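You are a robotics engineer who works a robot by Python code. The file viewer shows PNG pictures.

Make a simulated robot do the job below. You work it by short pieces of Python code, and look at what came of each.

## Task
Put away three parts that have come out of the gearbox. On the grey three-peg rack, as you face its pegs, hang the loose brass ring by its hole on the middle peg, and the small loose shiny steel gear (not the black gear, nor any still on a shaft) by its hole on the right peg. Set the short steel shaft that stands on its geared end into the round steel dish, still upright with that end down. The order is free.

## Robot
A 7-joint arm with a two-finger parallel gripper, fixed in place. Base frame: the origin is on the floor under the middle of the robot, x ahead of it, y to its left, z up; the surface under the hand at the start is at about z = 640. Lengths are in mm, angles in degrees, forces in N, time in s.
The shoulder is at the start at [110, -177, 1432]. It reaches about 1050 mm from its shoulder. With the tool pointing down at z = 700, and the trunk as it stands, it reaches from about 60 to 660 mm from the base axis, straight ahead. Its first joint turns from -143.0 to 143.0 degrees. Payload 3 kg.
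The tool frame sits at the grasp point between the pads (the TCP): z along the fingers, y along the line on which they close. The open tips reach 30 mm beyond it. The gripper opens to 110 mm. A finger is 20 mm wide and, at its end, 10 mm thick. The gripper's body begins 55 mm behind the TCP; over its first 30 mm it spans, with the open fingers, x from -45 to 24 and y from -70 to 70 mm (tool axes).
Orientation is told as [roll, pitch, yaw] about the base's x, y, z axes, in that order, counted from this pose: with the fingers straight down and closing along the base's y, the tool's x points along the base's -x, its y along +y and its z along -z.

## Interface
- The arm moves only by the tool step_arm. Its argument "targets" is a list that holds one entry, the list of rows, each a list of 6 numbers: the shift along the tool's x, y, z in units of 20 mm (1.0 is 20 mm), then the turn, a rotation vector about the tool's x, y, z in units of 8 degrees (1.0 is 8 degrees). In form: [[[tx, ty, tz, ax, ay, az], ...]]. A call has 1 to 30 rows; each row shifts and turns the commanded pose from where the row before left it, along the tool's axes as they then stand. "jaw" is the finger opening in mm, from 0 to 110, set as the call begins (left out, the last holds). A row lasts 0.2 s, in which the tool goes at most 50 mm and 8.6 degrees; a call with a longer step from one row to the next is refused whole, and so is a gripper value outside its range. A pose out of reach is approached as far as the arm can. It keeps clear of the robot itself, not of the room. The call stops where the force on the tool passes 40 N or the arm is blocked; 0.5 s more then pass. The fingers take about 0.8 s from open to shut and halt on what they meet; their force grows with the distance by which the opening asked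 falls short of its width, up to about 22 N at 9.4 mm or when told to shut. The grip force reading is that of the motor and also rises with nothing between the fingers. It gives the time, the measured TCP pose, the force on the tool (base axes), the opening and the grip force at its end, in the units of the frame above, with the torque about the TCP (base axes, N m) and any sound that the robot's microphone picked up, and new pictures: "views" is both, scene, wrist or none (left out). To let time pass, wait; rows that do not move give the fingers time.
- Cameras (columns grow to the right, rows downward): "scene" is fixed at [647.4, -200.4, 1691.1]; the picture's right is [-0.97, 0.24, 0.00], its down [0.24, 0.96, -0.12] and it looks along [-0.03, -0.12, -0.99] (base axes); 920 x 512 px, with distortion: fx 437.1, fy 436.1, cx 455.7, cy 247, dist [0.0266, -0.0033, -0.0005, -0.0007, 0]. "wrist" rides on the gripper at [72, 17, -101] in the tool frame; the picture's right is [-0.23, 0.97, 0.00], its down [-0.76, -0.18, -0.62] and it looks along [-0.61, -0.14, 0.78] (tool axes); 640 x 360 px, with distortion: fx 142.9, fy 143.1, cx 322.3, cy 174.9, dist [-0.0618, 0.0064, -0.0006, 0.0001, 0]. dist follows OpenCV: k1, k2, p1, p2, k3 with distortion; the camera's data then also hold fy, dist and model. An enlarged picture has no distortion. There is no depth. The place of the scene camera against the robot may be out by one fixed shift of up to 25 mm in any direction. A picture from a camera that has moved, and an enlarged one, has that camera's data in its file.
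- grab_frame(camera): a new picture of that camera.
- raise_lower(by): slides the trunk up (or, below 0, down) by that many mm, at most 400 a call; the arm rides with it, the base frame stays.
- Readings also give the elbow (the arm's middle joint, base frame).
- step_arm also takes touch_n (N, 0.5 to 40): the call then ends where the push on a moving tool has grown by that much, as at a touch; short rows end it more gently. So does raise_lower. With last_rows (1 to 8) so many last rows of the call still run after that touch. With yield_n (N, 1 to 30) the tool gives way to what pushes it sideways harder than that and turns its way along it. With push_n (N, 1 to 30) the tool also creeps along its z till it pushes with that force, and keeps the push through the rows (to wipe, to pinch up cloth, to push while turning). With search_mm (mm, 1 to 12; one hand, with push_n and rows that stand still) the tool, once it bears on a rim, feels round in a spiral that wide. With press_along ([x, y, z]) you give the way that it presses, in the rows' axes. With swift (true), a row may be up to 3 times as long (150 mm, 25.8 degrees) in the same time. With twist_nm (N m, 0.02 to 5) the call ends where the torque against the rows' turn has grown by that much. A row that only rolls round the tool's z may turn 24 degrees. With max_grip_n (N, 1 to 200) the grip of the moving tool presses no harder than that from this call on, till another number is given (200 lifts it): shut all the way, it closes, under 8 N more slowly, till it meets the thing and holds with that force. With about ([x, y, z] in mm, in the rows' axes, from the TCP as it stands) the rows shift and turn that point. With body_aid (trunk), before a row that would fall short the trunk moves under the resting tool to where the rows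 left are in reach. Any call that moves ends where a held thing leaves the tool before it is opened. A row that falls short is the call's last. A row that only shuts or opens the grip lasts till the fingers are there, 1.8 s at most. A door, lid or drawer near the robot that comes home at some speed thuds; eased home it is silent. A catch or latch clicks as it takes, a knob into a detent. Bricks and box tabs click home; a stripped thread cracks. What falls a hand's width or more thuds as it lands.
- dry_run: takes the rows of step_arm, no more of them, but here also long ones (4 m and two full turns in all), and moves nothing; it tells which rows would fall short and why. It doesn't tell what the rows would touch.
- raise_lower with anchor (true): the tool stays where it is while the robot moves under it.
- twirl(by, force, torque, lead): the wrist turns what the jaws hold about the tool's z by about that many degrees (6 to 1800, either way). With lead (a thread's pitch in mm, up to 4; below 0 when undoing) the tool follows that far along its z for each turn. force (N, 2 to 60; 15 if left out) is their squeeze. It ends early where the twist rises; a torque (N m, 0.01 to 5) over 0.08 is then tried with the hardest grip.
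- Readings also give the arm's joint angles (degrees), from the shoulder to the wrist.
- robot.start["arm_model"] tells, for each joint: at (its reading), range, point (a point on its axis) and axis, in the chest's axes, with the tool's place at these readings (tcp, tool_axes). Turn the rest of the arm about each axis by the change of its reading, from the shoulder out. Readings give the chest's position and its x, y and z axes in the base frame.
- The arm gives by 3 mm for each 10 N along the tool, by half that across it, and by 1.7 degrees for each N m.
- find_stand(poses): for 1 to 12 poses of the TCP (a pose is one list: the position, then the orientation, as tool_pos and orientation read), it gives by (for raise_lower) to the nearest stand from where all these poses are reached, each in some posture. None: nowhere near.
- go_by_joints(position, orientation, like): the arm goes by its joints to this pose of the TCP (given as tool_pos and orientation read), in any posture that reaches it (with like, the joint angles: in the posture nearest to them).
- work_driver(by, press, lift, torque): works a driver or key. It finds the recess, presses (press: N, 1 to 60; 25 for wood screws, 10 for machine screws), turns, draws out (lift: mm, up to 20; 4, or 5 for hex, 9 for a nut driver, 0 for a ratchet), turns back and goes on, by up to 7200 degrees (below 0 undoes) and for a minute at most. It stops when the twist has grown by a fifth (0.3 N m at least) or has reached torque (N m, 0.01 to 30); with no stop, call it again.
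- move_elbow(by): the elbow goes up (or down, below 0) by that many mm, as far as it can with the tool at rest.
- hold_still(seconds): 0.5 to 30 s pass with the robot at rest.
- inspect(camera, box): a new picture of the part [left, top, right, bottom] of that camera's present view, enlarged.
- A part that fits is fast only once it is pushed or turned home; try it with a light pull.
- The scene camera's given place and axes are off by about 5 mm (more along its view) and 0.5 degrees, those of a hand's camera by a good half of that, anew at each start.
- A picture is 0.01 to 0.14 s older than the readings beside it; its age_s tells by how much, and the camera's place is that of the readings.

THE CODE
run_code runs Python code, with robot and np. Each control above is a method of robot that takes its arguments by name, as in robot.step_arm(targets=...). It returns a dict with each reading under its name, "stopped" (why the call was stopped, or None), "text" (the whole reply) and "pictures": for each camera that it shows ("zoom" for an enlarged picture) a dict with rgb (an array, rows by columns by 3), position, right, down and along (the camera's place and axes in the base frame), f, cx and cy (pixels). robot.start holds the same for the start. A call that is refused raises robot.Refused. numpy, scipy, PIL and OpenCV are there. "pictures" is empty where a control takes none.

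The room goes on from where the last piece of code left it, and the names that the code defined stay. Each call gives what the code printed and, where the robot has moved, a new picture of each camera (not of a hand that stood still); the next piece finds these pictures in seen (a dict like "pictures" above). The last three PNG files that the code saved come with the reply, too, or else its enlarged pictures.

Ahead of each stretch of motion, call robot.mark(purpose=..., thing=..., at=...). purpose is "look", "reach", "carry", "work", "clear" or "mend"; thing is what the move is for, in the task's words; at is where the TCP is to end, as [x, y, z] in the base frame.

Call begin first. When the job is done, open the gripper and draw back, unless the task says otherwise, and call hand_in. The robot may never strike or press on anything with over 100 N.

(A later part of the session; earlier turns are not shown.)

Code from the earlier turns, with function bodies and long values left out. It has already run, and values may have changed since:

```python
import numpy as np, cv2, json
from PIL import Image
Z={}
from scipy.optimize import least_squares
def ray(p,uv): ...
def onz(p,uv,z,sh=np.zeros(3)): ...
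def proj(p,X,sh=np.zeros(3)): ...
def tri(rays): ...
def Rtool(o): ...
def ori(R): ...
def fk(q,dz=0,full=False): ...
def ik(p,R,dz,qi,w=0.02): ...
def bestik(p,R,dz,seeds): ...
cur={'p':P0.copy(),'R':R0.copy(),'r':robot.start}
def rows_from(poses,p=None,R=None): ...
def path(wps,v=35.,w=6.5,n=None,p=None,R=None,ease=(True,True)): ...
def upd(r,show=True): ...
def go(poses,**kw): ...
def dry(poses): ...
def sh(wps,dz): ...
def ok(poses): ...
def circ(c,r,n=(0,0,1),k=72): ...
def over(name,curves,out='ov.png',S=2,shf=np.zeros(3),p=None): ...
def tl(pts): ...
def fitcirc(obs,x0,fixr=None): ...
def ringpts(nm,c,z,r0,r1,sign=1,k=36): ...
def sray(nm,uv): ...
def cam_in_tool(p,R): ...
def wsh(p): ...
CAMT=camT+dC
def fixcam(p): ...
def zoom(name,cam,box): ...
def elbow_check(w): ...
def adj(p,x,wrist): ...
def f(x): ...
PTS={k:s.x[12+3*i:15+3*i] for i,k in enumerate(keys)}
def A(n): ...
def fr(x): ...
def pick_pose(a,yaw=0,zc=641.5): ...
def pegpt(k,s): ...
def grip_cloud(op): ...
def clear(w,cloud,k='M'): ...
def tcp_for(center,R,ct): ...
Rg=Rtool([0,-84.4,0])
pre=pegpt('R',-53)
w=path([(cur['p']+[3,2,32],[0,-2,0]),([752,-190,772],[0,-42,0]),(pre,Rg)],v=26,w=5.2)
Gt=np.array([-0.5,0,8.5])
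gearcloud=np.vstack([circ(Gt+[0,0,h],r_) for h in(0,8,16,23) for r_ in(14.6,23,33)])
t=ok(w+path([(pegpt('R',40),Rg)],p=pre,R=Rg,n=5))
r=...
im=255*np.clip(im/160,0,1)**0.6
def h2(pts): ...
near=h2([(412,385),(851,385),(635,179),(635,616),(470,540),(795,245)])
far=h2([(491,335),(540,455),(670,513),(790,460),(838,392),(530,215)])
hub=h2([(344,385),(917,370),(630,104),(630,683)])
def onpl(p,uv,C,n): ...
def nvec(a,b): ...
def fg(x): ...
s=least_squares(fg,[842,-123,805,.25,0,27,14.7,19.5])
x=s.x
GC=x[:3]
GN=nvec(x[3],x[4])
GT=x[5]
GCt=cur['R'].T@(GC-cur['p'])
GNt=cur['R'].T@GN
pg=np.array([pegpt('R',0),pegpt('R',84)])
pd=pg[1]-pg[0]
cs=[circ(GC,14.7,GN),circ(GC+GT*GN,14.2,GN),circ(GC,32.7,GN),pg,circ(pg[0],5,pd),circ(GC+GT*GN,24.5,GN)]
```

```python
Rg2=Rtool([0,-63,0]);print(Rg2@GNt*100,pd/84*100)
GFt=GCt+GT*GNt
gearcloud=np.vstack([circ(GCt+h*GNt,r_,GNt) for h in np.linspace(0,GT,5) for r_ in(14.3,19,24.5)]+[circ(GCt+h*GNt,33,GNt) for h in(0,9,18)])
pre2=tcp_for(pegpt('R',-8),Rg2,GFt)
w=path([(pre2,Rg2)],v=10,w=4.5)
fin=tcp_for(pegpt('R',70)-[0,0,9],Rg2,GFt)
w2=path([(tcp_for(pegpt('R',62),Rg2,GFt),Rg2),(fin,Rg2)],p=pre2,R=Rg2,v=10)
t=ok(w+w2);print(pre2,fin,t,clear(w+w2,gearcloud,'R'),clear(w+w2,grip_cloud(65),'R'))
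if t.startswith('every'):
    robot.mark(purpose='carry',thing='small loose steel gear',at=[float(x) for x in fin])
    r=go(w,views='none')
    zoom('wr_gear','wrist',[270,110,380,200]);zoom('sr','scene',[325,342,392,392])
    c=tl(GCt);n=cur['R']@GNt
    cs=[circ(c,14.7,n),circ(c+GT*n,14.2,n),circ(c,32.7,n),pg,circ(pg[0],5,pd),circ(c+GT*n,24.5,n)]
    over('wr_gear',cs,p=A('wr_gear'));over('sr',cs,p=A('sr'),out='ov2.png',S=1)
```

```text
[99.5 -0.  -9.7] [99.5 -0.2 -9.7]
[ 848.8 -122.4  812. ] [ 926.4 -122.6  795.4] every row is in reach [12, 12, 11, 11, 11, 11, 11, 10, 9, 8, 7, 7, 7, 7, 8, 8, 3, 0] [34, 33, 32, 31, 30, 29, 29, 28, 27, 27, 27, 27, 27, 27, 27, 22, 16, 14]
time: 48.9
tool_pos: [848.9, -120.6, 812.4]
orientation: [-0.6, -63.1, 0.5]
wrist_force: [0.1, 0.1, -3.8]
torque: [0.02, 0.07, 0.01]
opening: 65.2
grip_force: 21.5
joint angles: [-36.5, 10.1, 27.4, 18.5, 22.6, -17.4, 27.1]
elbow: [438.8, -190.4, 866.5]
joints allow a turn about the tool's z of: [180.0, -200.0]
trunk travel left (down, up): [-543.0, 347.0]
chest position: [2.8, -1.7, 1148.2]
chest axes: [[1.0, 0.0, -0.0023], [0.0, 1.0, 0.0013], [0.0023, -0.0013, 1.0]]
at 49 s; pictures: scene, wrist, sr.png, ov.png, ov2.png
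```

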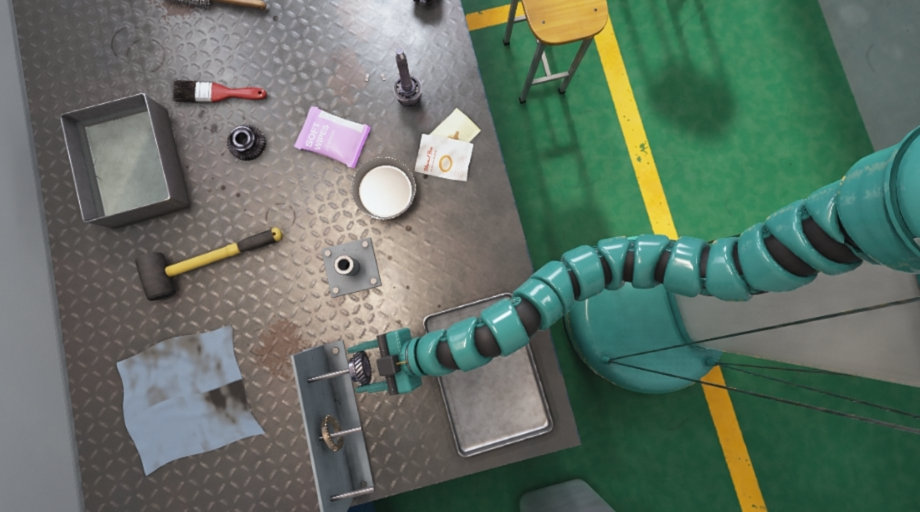

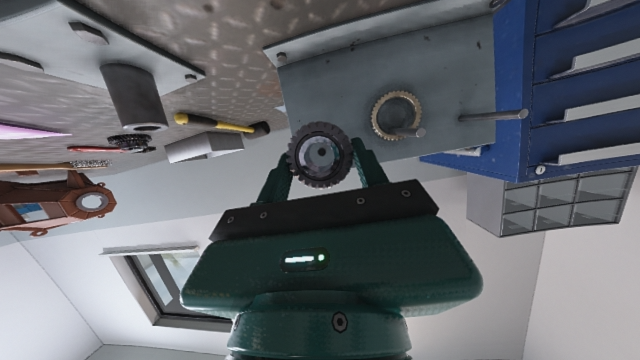

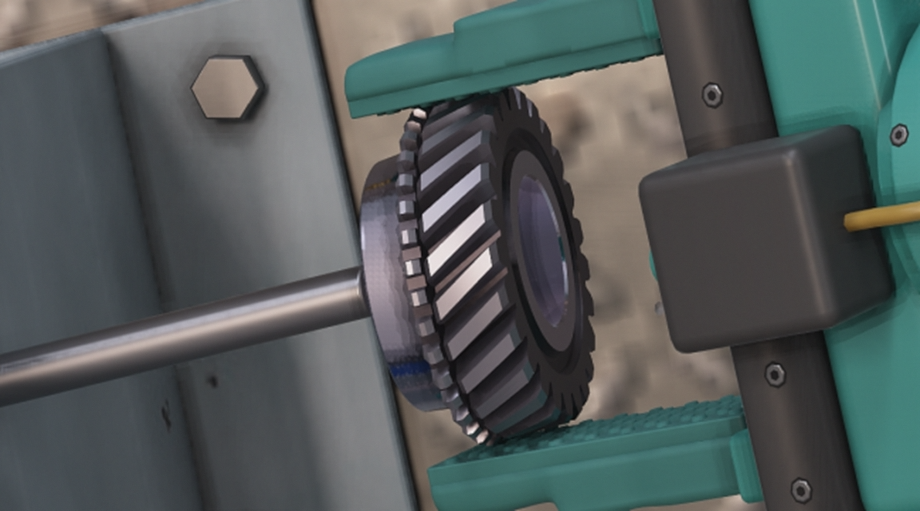

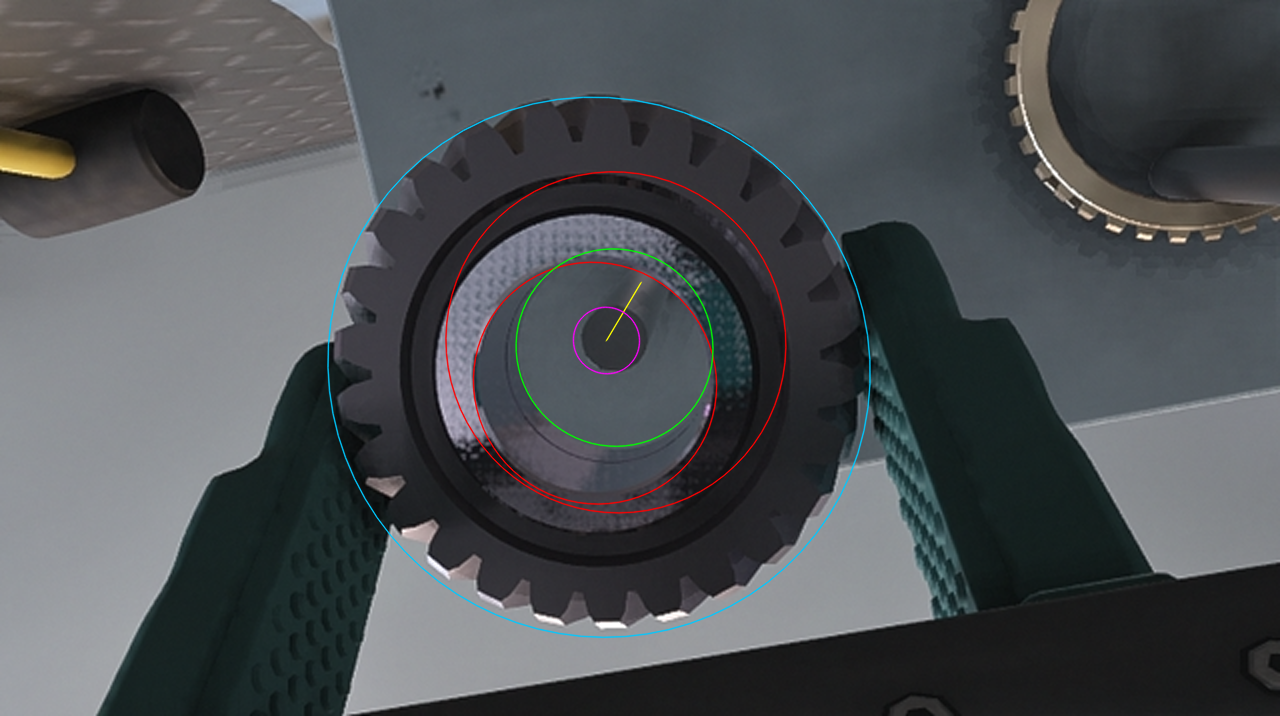

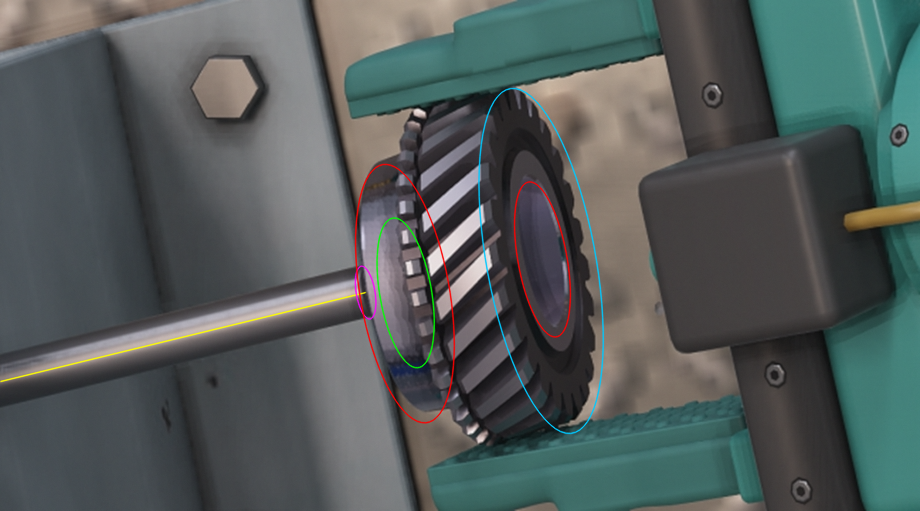

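```python
u=pd/np.linalg.norm(pd);p=cur['p'];R=cur['R']
w=path([(p+u*40-[0,0.3,0.5],R),(p+u*72-[0,0.6,3],R),(p+u*78-[0,0.6,6.5],R)],v=6,ease=(False,False))
e=w[-1][0];w+=[(e-[0,0,1.0*i],R) for i in range(1,8)]
print(len(w),ok(w))
r=go(w,touch_n=3.5,views='none')
zoom('ws_gear','wrist',[250,100,400,210]);zoom('ss','scene',[295,335,392,405])
```

```text
21 every row is in reach
time: 53.9
tool_pos: [925.2, -122.7, 795.0]
orientation: [-0.5, -63.1, 0.5]
wrist_force: [-0.1, 1.0, -2.4]
torque: [0.01, -0.02, 0.01]
opening: 65.3
grip_force: 21.9
joint angles: [-36.4, 17.8, 21.2, 8.6, 19.8, -10.7, 4.3]
elbow: [500.1, -130.5, 896.4]
joints allow a turn about the tool's z of: [340.0, -180.0]
trunk travel left (down, up): [-546.0, 344.0]
chest position: [2.9, -1.5, 1153.4]
chest axes: [[1.0, 0.0001, -0.0024], [-0.0001, 1.0, 0.001], [0.0024, -0.001, 1.0]]
stopped in row 20: the force on the tool changed by as much as was asked; the commanded pose now lies on the row's line, as far along as the tool got
at 54 s; pictures: scene, wrist, ws_gear.png, ss.png
```

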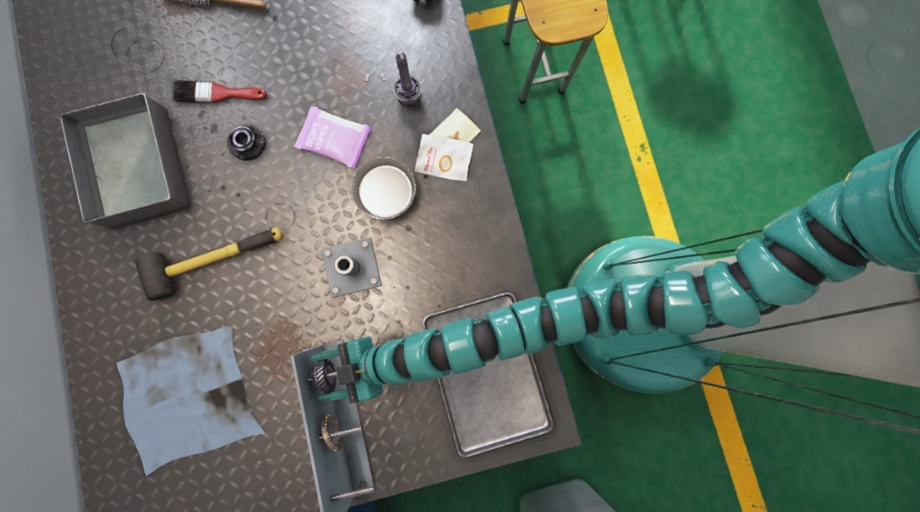

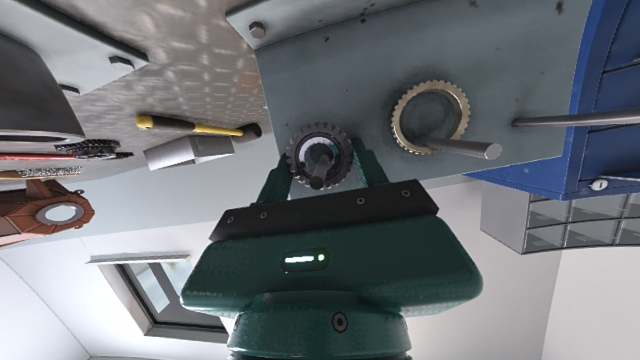

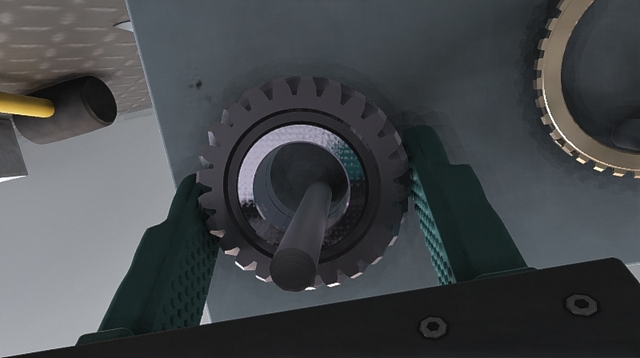

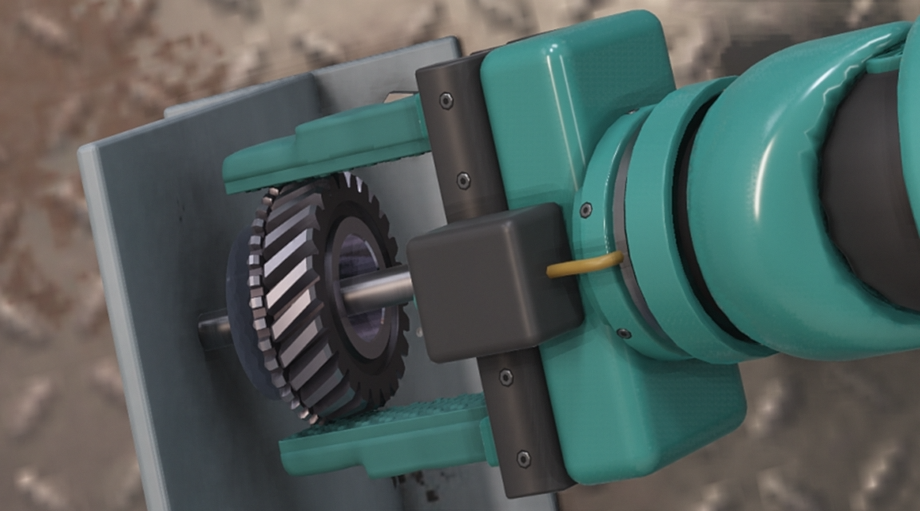

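```python
robot.mark(purpose='clear',thing='small loose steel gear',at=[850,-125,808])
r=upd(robot.step_arm(targets=[[[0]*6,[0]*6]],jaw=86))
zoom('wt_gear','wrist',[250,100,400,210])
zoom('st_dish','scene',[345,150,425,228])
ob={'wn_dish':[(136,135),(160,96),(230,82),(330,100),(420,138),(200,215),(300,264),(390,283)],
'w_parts':[(157,272),(272,280),(225,332),(185,320),(258,318)],
's_shaft':[(306,400),(474,400),(392,318),(390,483)]}
s=least_squares(lambda x:[np.hypot(*(onz(A(nm),uv,x[2])[:2]-x[:2]))-x[3] for nm in ob for uv in ob[nm]],[750,-500,680,75]);print('rim',s.x,s.fun);DR=s.x
ob={'wn_dish':[(240,100),(270,150),(340,200),(420,224)],'w_parts':[(170,268),(263,272),(215,230),(218,314)],'s_shaft':[(326,408),(466,408),(396,341),(396,475)]}
s=least_squares(lambda x:[np.hypot(*(onz(A(nm),uv,x[2])[:2]-x[:2]))-x[3] for nm in ob for uv in ob[nm]],[750,-500,645,60]);print('bottom',s.x,s.fun);DB=s.x
SH=PTS['shafttop']
cs=[circ([SH[0],SH[1],z],r_) for z,r_ in[(844,7.5),(822,12),(773,12),(715,12),(690,34),(641,32)]]
over('wa_shaft',cs,p=A('wa_shaft'))
```

```text
time: 54.9
tool_pos: [925.4, -122.7, 794.9]
orientation: [-0.4, -63.0, 0.4]
wrist_force: [-0.2, 0.4, -0.4]
mean force: [0.04, 0.31, -0.45]
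torque: [0.05, -0.02, 0.0]
opening: 86.3
grip_force: 0.1
joint angles: [-36.4, 17.8, 21.2, 8.5, 19.8, -10.6, 4.2]
elbow: [500.8, -127.3, 897.1]
joints allow a turn about the tool's z of: [340.0, -180.0]
trunk travel left (down, up): [-546.0, 344.0]
chest position: [2.7, -1.6, 1153.5]
chest axes: [[1.0, 0.0, -0.0022], [0.0, 1.0, 0.001], [0.0022, -0.001, 1.0]]
rim [ 749.9 -499.9  679.    75. ] [ 0.4  1.4  2.3  0.5 -1.9 -0.   1.  -1.3 -0.6 -1.7  1.6 -3.5  1.5  1.6
 -1.9  0.3  0.3]
bottom [ 751.7 -501.   647.4   63.4] [ 2.  -1.5  0.1 -0.1 -0.4  0.2 -1.8  0.6  0.2  1.5 -0.2 -0.6]
at 55 s; pictures: scene, wrist, wt_gear.png, st_dish.png, ov.png
```

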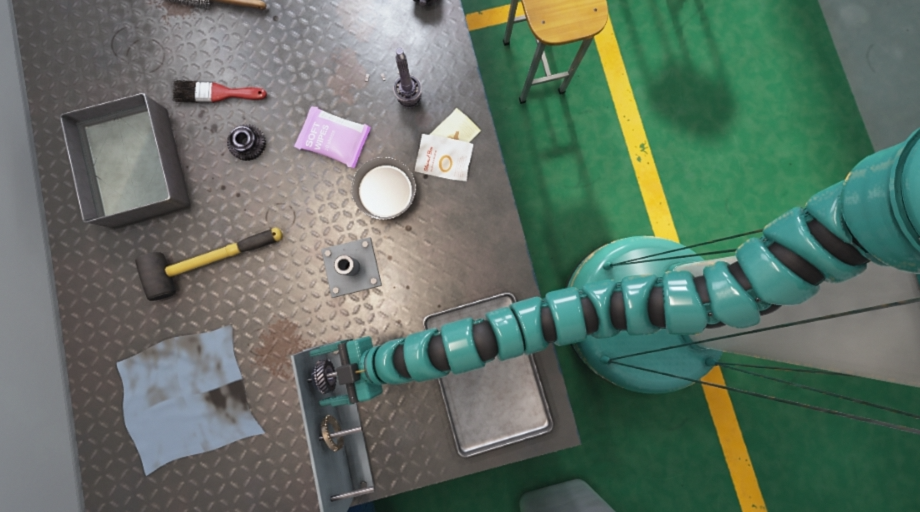

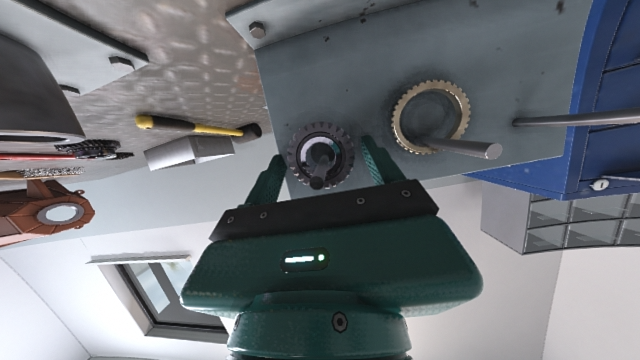

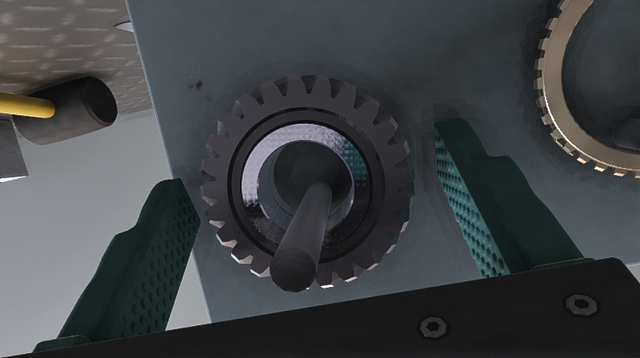

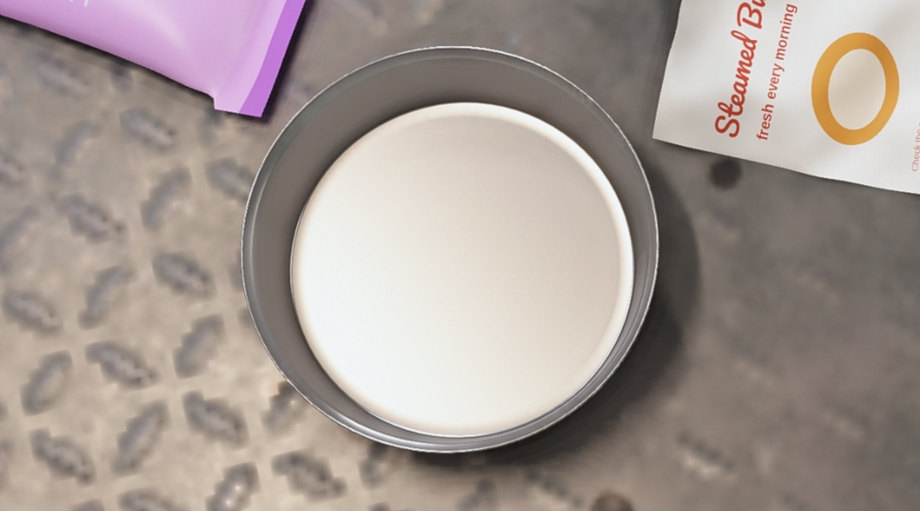

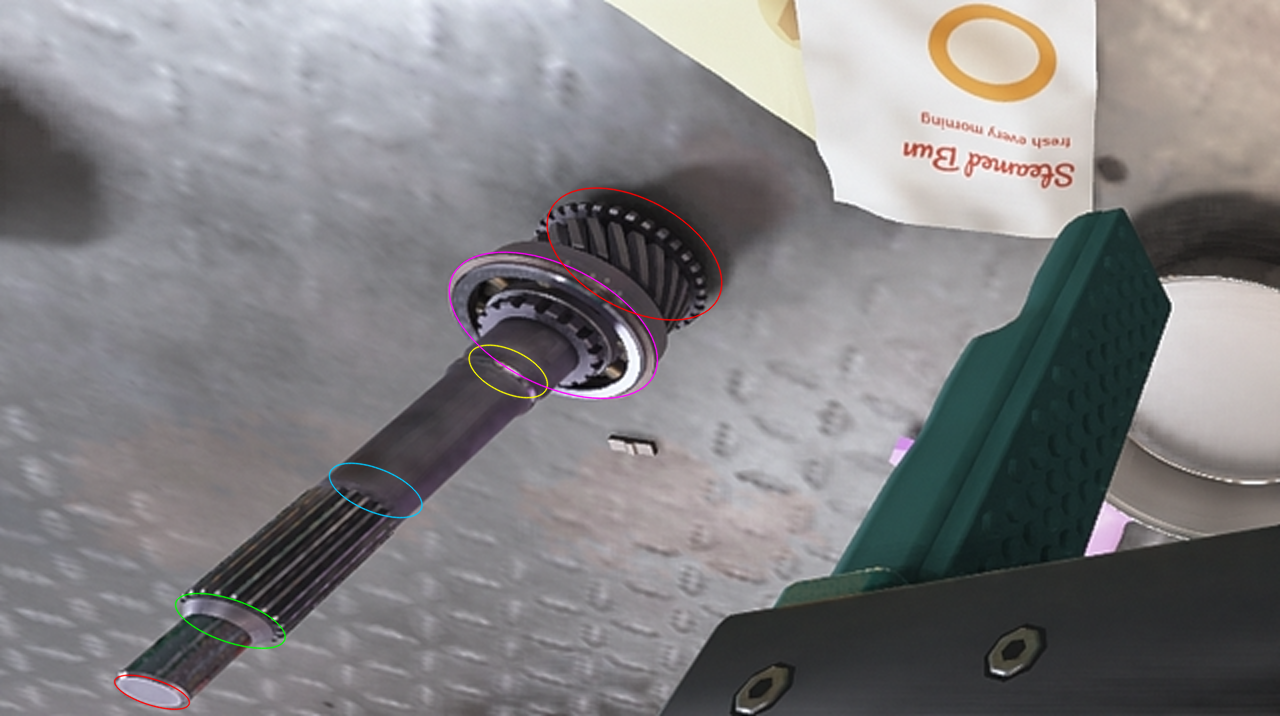

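```python
yawS=-42
Rs=Rtool([0,-70,yawS]);hS=np.array([np.cos(np.radians(yawS)),np.sin(np.radians(yawS)),0])
gp=np.array([SH[0],SH[1],760.])-Rs@np.array([0,0,8.])
preS=gp-Rs@np.array([0,0,68.])
p=cur['p'];R=cur['R']
w=path([(p-u*85,R),([800,-215,818],[0,-64,-4]),([705,-470,815],[0,-67,-24]),([590,-640,795],[0,-70,-40]),(preS,Rs)],v=38,w=6)
shaftcloud=np.vstack([circ([SH[0],SH[1],z],r_,k=16) for z,r_ in[(z,12) for z in range(700,846,8)]+[(690,35),(675,35),(650,32)]])
def clr(w,cloud,obs): return [round(float(np.min(np.linalg.norm((p+cloud@R.T)[:,None]-obs[None],axis=2)))) for p,R in w]
hand=np.vstack([grip_cloud(86),[CAMT+d for d in[(25,0,0),(0,25,0),(0,-25,0),(0,0,25),(0,0,-25)]]])
post=np.vstack([circ([880,-320,z],22,k=12) for z in(680,700,720)])
print(gp,preS,len(w),clr(w,hand,shaftcloud),clear(w,hand,'R'),min(clr(w,hand,post)),min(clr(w,hand,circ(DR[:3],75))))
print(elbow_check(w));t=ok(w+[(gp,Rs)]);print(t)
```

```text
[ 634.  -715.5  762.7] [ 586.5 -672.7  786. ] 21 [540, 532, 524, 505, 473, 440, 406, 373, 340, 305, 271, 237, 199, 161, 125, 94, 70, 56, 48, 45, 47] [24, 38, 38, 36, 38, 54, 84, 118, 154, 191, 229, 267, 305, 343, 378, 412, 445, 479, 510, 529, 538] 93 107
(np.float64(832.2275513096909), array([ 37.8,  25.2,   5.9,  -5.2, -27.7,   5.6,  26.9]), array([ 428.6, -436.1, 1033.5]))
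every row is in reach
at 55 s; pictures: scene, wrist
```

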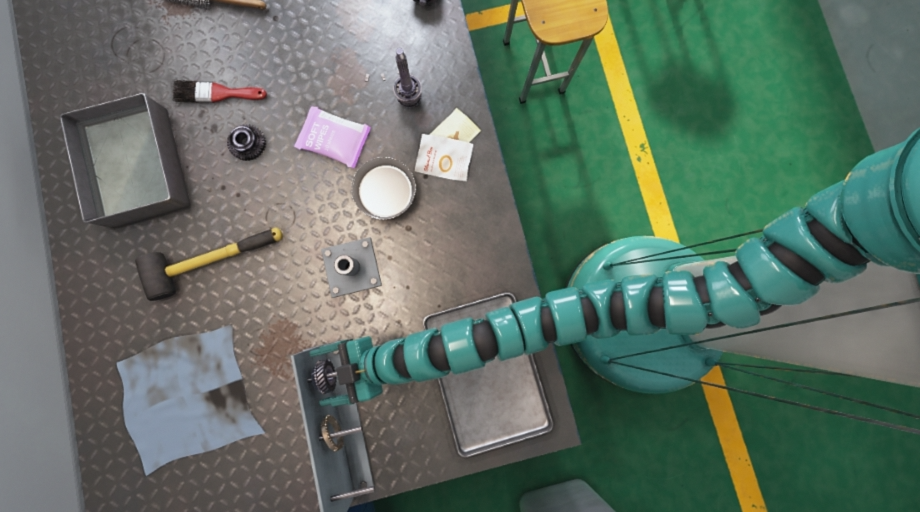

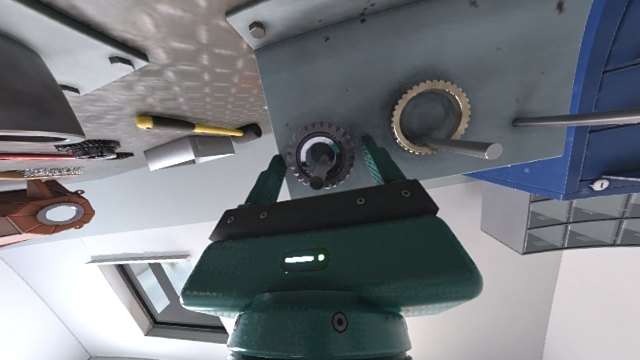

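```python
robot.mark(purpose='reach',thing='short steel shaft',at=[float(x) for x in gp])
r=go(w,views='none')
zoom('wu_shaft','wrist',[220,20,420,210])
cs=[circ([SH[0],SH[1],z],r_) for z,r_ in[(783,12),(760,11.5),(722,12),(690,34),(648,32)]]
over('wu_shaft',cs,p=A('wu_shaft'))
zoom('su_rack','scene',[285,335,395,470])
```

```text
time: 60.4
tool_pos: [587.7, -674.2, 783.6]
orientation: [0.9, -70.0, -42.9]
wrist_force: [0.0, 0.3, -0.1]
torque: [-0.03, -0.02, 0.01]
opening: 86.3
grip_force: 0.0
joint angles: [19.9, 5.0, 28.4, 21.6, 26.0, -12.6, 31.5]
elbow: [230.7, -430.3, 834.9]
joints allow a turn about the tool's z of: [230.0, -210.0]
trunk travel left (down, up): [-546.0, 344.0]
chest position: [2.3, -2.3, 1154.3]
chest axes: [[1.0, 0.0, -0.001], [0.0, 1.0, 0.0025], [0.001, -0.0025, 1.0]]
at 60 s; pictures: scene, wrist, wu_shaft.png, ov.png, su_rack.png
```

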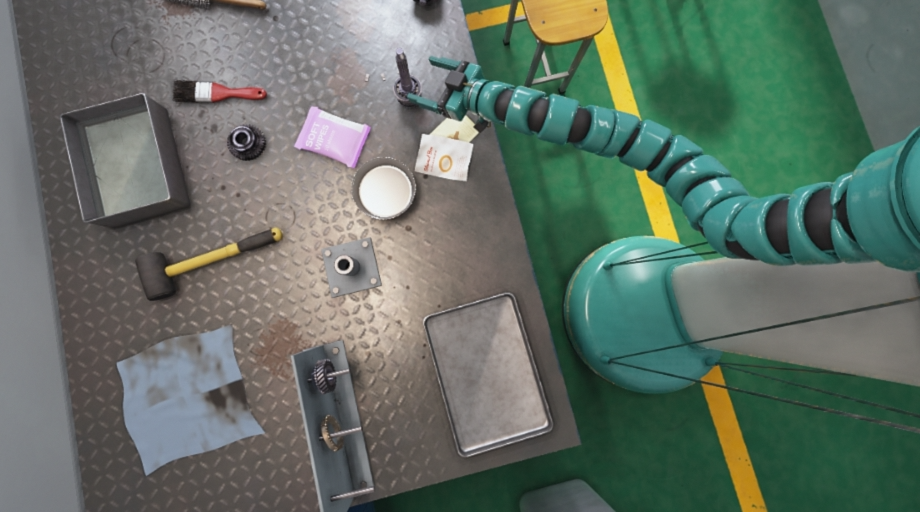

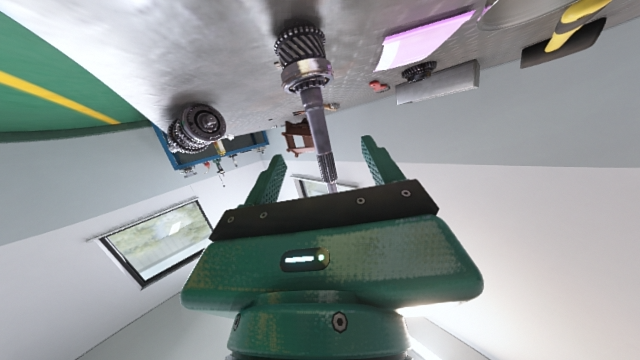

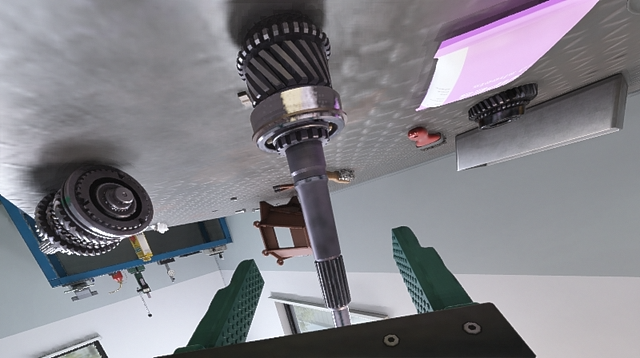

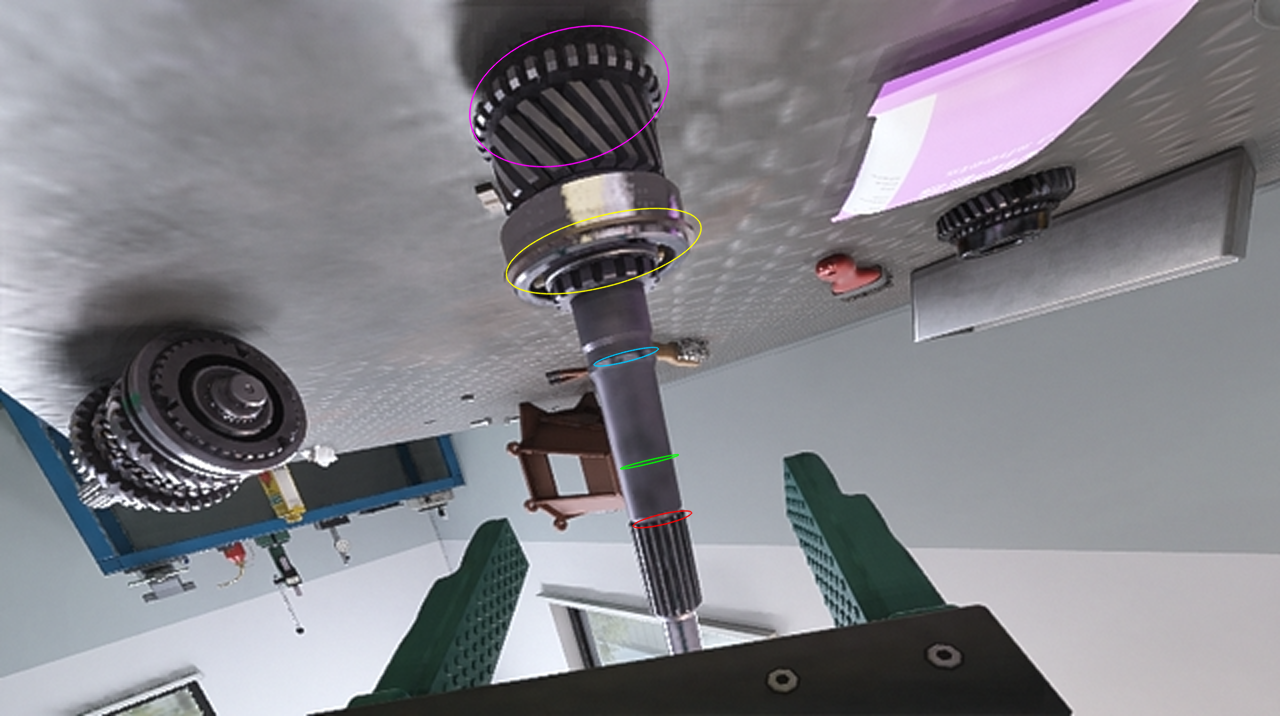

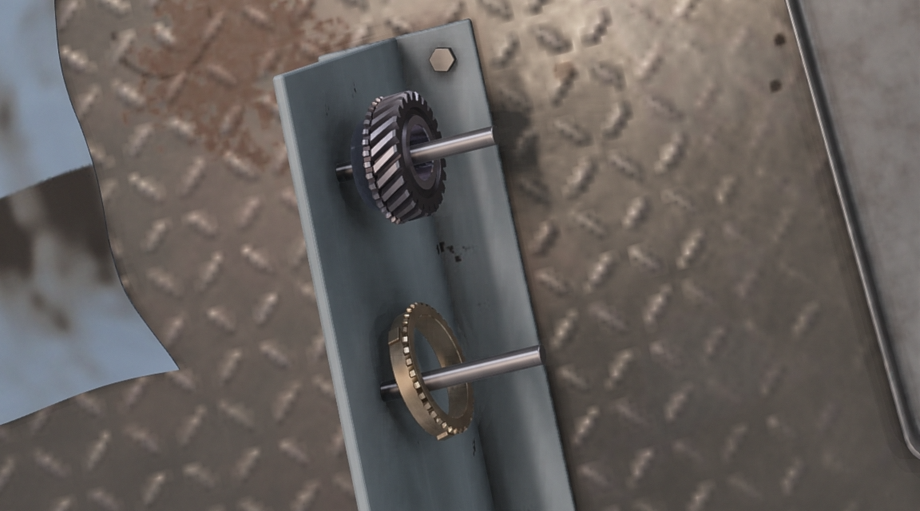

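```python
SH2=SH-1.4*Rs[:,1]
gp=np.array([SH2[0],SH2[1],762.])-Rs@np.array([0,0,8.])
w=path([(gp,Rs)],v=16)
print(len(w),min(clr(w,grip_cloud(56),shaftcloud)))
r=go(w,jaw=56,views='none')
zoom('wv_shaft','wrist',[200,0,440,200])
cs=[circ([SH2[0],SH2[1],z],r_) for z,r_ in[(783,11.3),(760,11.5),(722,12),(690,34),(650,30)]]
over('wv_shaft',cs,p=A('wv_shaft'))
print(cur['R'].T@(np.array([SH2[0],SH2[1],762])-cur['p']))
```

```text
7 15
time: 62.3
tool_pos: [632.7, -714.0, 766.1]
orientation: [-0.3, -70.2, -41.6]
wrist_force: [-0.3, -0.4, 1.3]
torque: [0.01, 0.0, 0.02]
opening: 56.3
grip_force: 0.1
joint angles: [12.7, 9.2, 25.9, 14.8, 33.3, -9.0, 11.6]
elbow: [299.7, -435.5, 835.0]
joints allow a turn about the tool's z of: [200.0, -180.0]
trunk travel left (down, up): [-546.0, 344.0]
chest position: [2.6, -2.4, 1154.3]
chest axes: [[1.0, 0.0001, -0.0013], [-0.0001, 1.0, 0.0026], [0.0013, -0.0026, 1.0]]
[ 0.7 -1.7 10.2]
at 62 s; pictures: scene, wrist, wv_shaft.png, ov.png
```

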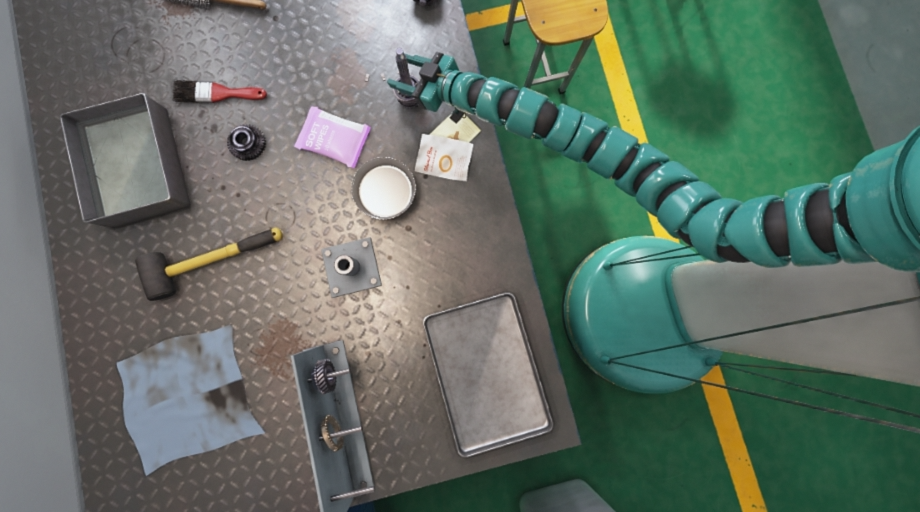

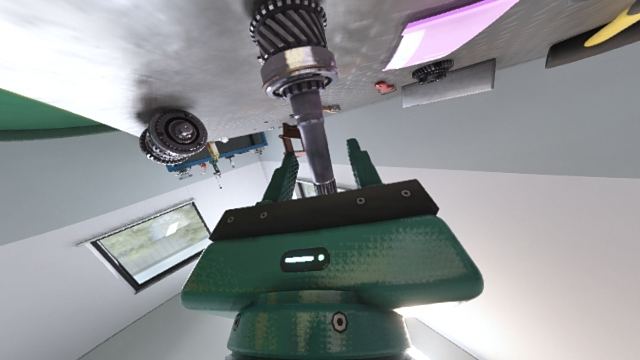

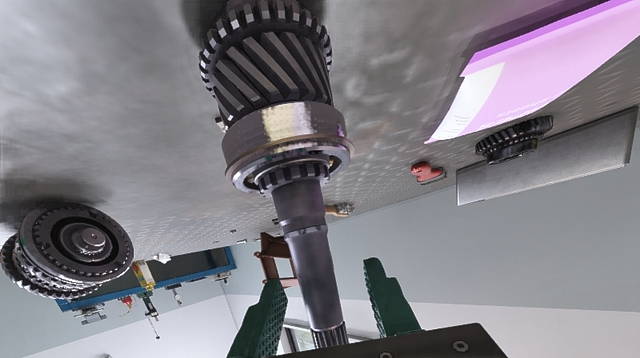

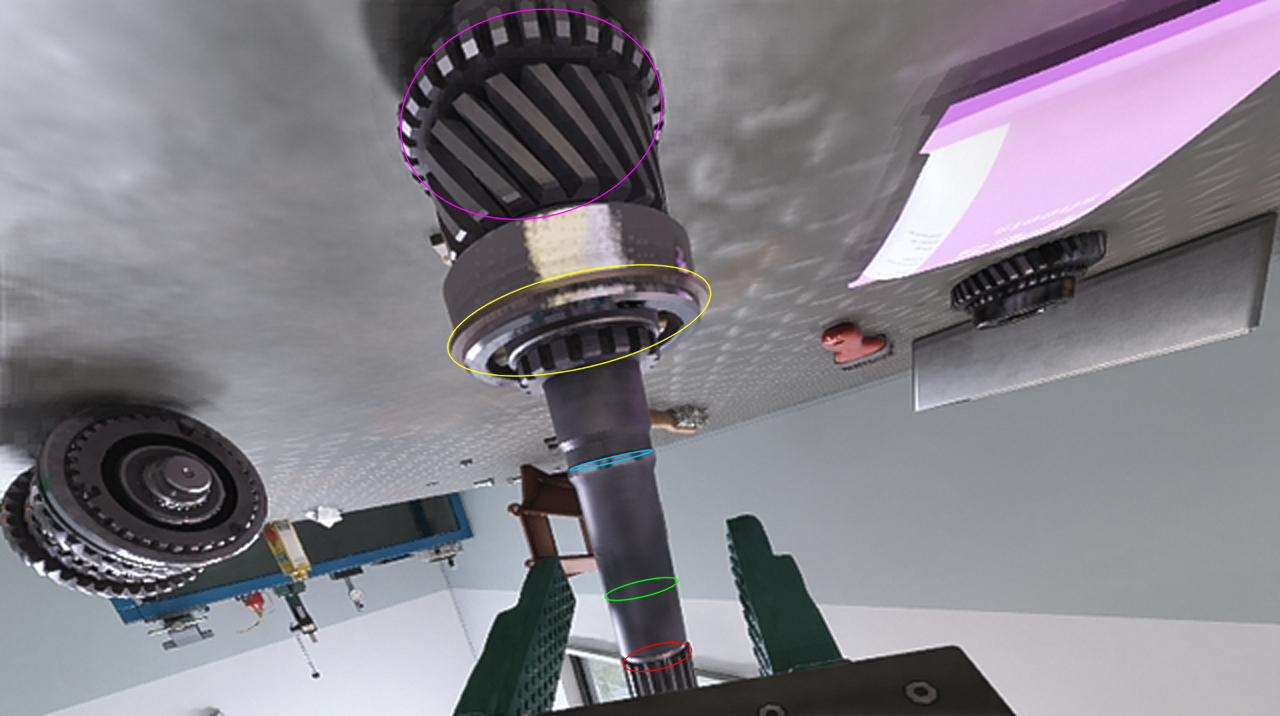

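```python
r=upd(robot.step_arm(targets=[[[0,-1.7/20,0,0,0,0],[0]*6,[0]*6,[0]*6,[0]*6]],jaw=0))
zoom('ww0','wrist',[200,0,440,200])
gp_meas=cur['p'].copy();gR=cur['R'].copy()
SBt=gR.T@(np.array([SH2[0],SH2[1],640.5])-gp_meas);SNt=gR.T@np.array([0,0,1.]);print(SBt)
if r['opening']>15 and r['grip_force']>18:
    robot.mark(purpose='carry',thing='short steel shaft',at=[745,-497,768])
    r=go(path([(cur['p']+[0,0,35],cur['R'])],n=5),views='none')
    zoom('ww1','wrist',[200,0,440,200])
```

```text
time: 63.4
tool_pos: [633.2, -717.1, 767.6]
orientation: [0.0, -69.9, -41.8]
wrist_force: [0.0, -0.1, 0.4]
mean force: [0.19, 0.16, 0.1]
torque: [0.06, -0.13, -0.09]
opening: 23.1
grip_force: 22.1
joint angles: [13.0, 9.4, 25.8, 14.7, 34.0, -9.1, 10.6]
elbow: [298.1, -437.0, 837.5]
joints allow a turn about the tool's z of: [200.0, -180.0]
trunk travel left (down, up): [-546.0, 344.0]
chest position: [2.7, -2.5, 1154.3]
chest axes: [[1.0, 0.0, -0.0014], [0.0, 1.0, 0.0027], [0.0014, -0.0027, 1.0]]
[117.    0.3  50.2]
time: 64.8
tool_pos: [633.4, -717.2, 798.9]
orientation: [-0.4, -69.6, -41.7]
wrist_force: [-0.7, -0.3, -12.3]
torque: [0.08, 0.06, -0.01]
opening: 22.5
grip_force: 22.0
joint angles: [14.1, 9.4, 27.2, 16.4, 34.2, -11.2, 13.4]
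elbow: [291.6, -445.4, 854.4]
joints allow a turn about the tool's z of: [200.0, -180.0]
trunk travel left (down, up): [-546.0, 344.0]
chest position: [2.8, -3.7, 1153.2]
chest axes: [[1.0, 0.0, -0.0023], [0.0, 1.0, 0.0038], [0.0023, -0.0038, 1.0]]
at 65 s; pictures: scene, wrist, ww0.png, ww1.png
```

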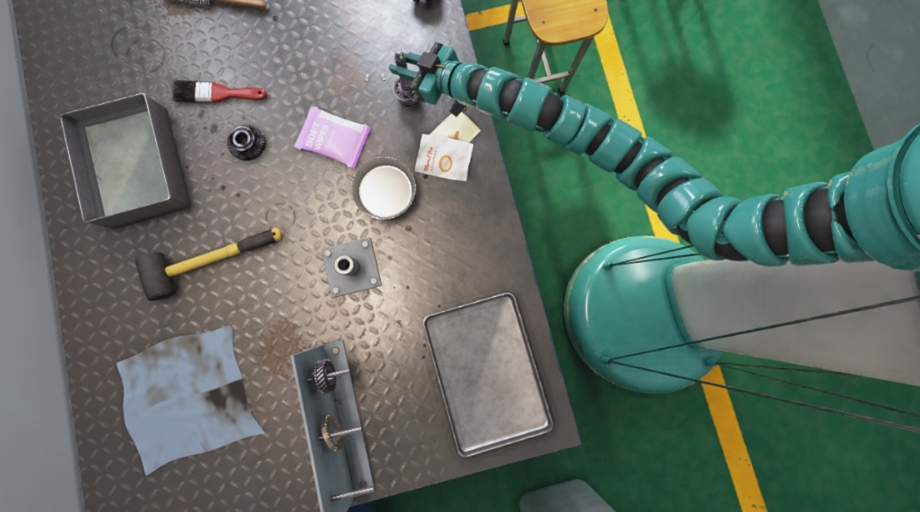

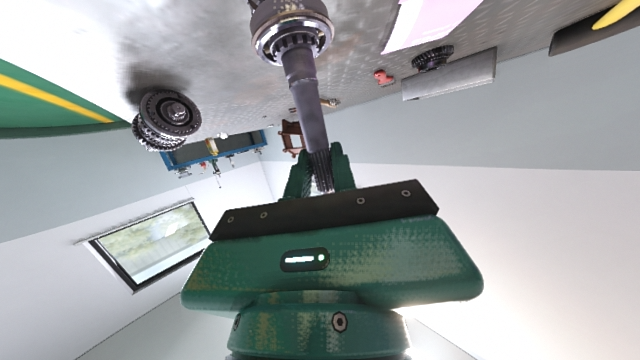

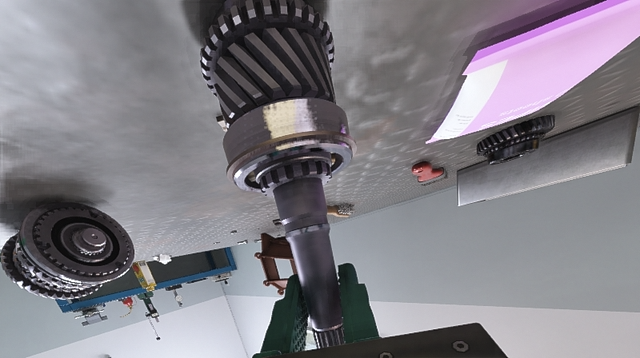

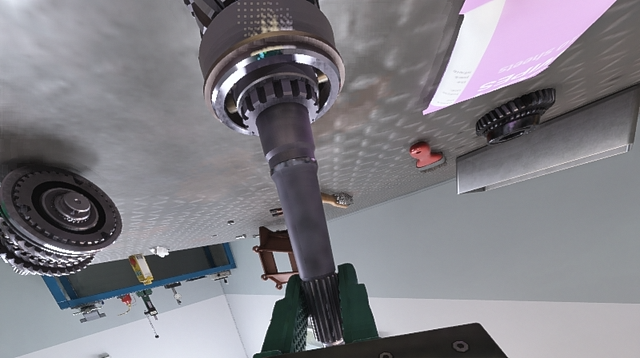

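```python
cs=[circ([SH2[0],SH2[1],z],r_) for z,r_ in[(783,11.3),(825,11.3),(722,12),(690,34),(650,30)]]
over('ww1',cs,p=A('ww1'))
zoom('sw','scene',[372,42,442,112])
over('sw',cs+[circ([SH2[0],SH2[1],844],7.5)],p=A('sw'),out='ov2.png',S=1)
over('s_shaft2',cs+[circ([SH2[0],SH2[1],844],7.5)],p=A('s_shaft2'),out='ov3.png',S=1)
```

```text
at 65 s; pictures: sw.png, ov2.png, ov3.png
```

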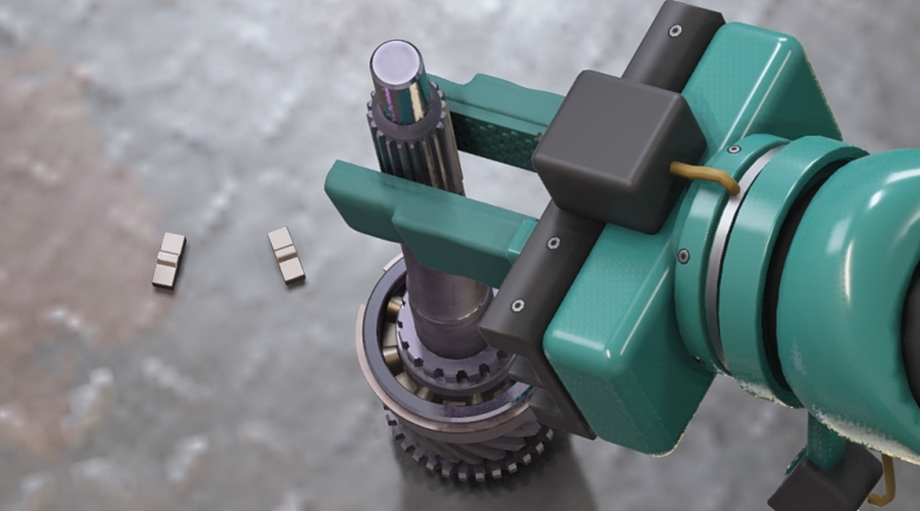

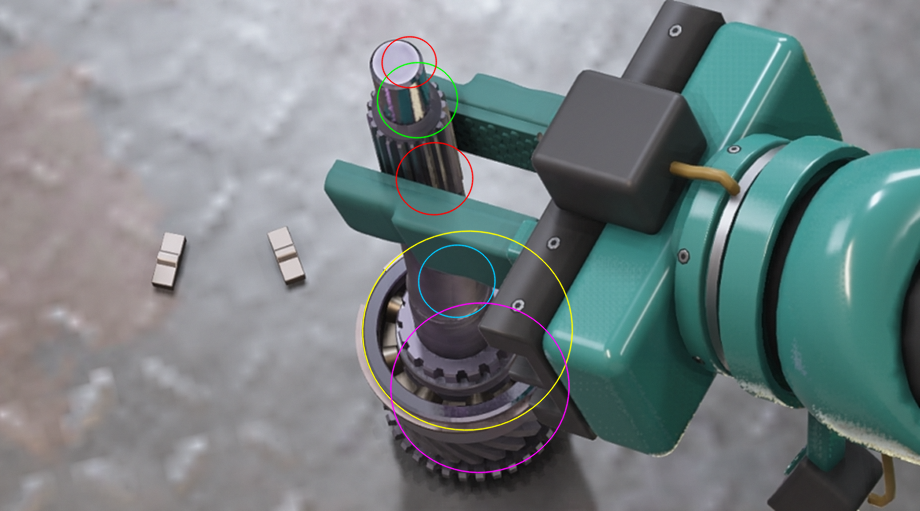

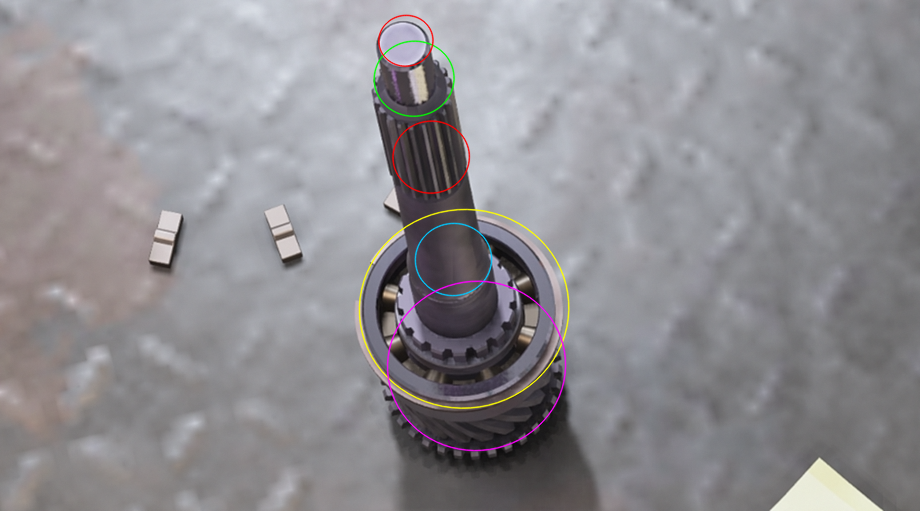

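```python
r=upd(robot.hold_still(seconds=1.0),show=False);print(r['mean force'],r['torque'],r['opening'])
zoom('wx0','wrist',[240,0,400,200])
robot.mark(purpose='mend',thing='short steel shaft',at=[float(x) for x in cur['p']+[0,0,6]])
w=[(cur['p']+[0,0,z],cur['R']) for z in(0.6,1.5,2.6,3.8,5,6,6,6,6)]
r=go(w,views='none')
zoom('wx1','wrist',[240,0,400,200])
Image.fromarray(np.hstack([Z['wx0']['rgb'][:,160:480],Z['wx1']['rgb'][:,160:480]])).resize((1280,716),Image.BICUBIC).save('cmp.png')
zoom('sx','scene',[372,42,442,112])
```

```text
[-0.26, -0.17, -12.78] [0.05, 0.08, -0.04] 22.5
time: 67.7
tool_pos: [631.7, -717.1, 805.5]
orientation: [-0.2, -69.7, -41.6]
wrist_force: [-0.4, -0.3, -12.7]
mean force: [0.03, 0.28, -12.97]
torque: [0.12, 0.04, 0.04]
opening: 22.5
grip_force: 21.6
joint angles: [14.4, 9.4, 27.4, 16.6, 34.4, -11.5, 13.6]
elbow: [293.5, -443.3, 853.8]
joints allow a turn about the tool's z of: [200.0, -180.0]
trunk travel left (down, up): [-546.0, 344.0]
chest position: [2.8, -3.7, 1153.2]
chest axes: [[1.0, 0.0, -0.0023], [0.0, 1.0, 0.0037], [0.0023, -0.0037, 1.0]]
at 68 s; pictures: scene, wrist, wx1.png, cmp.png, sx.png
```

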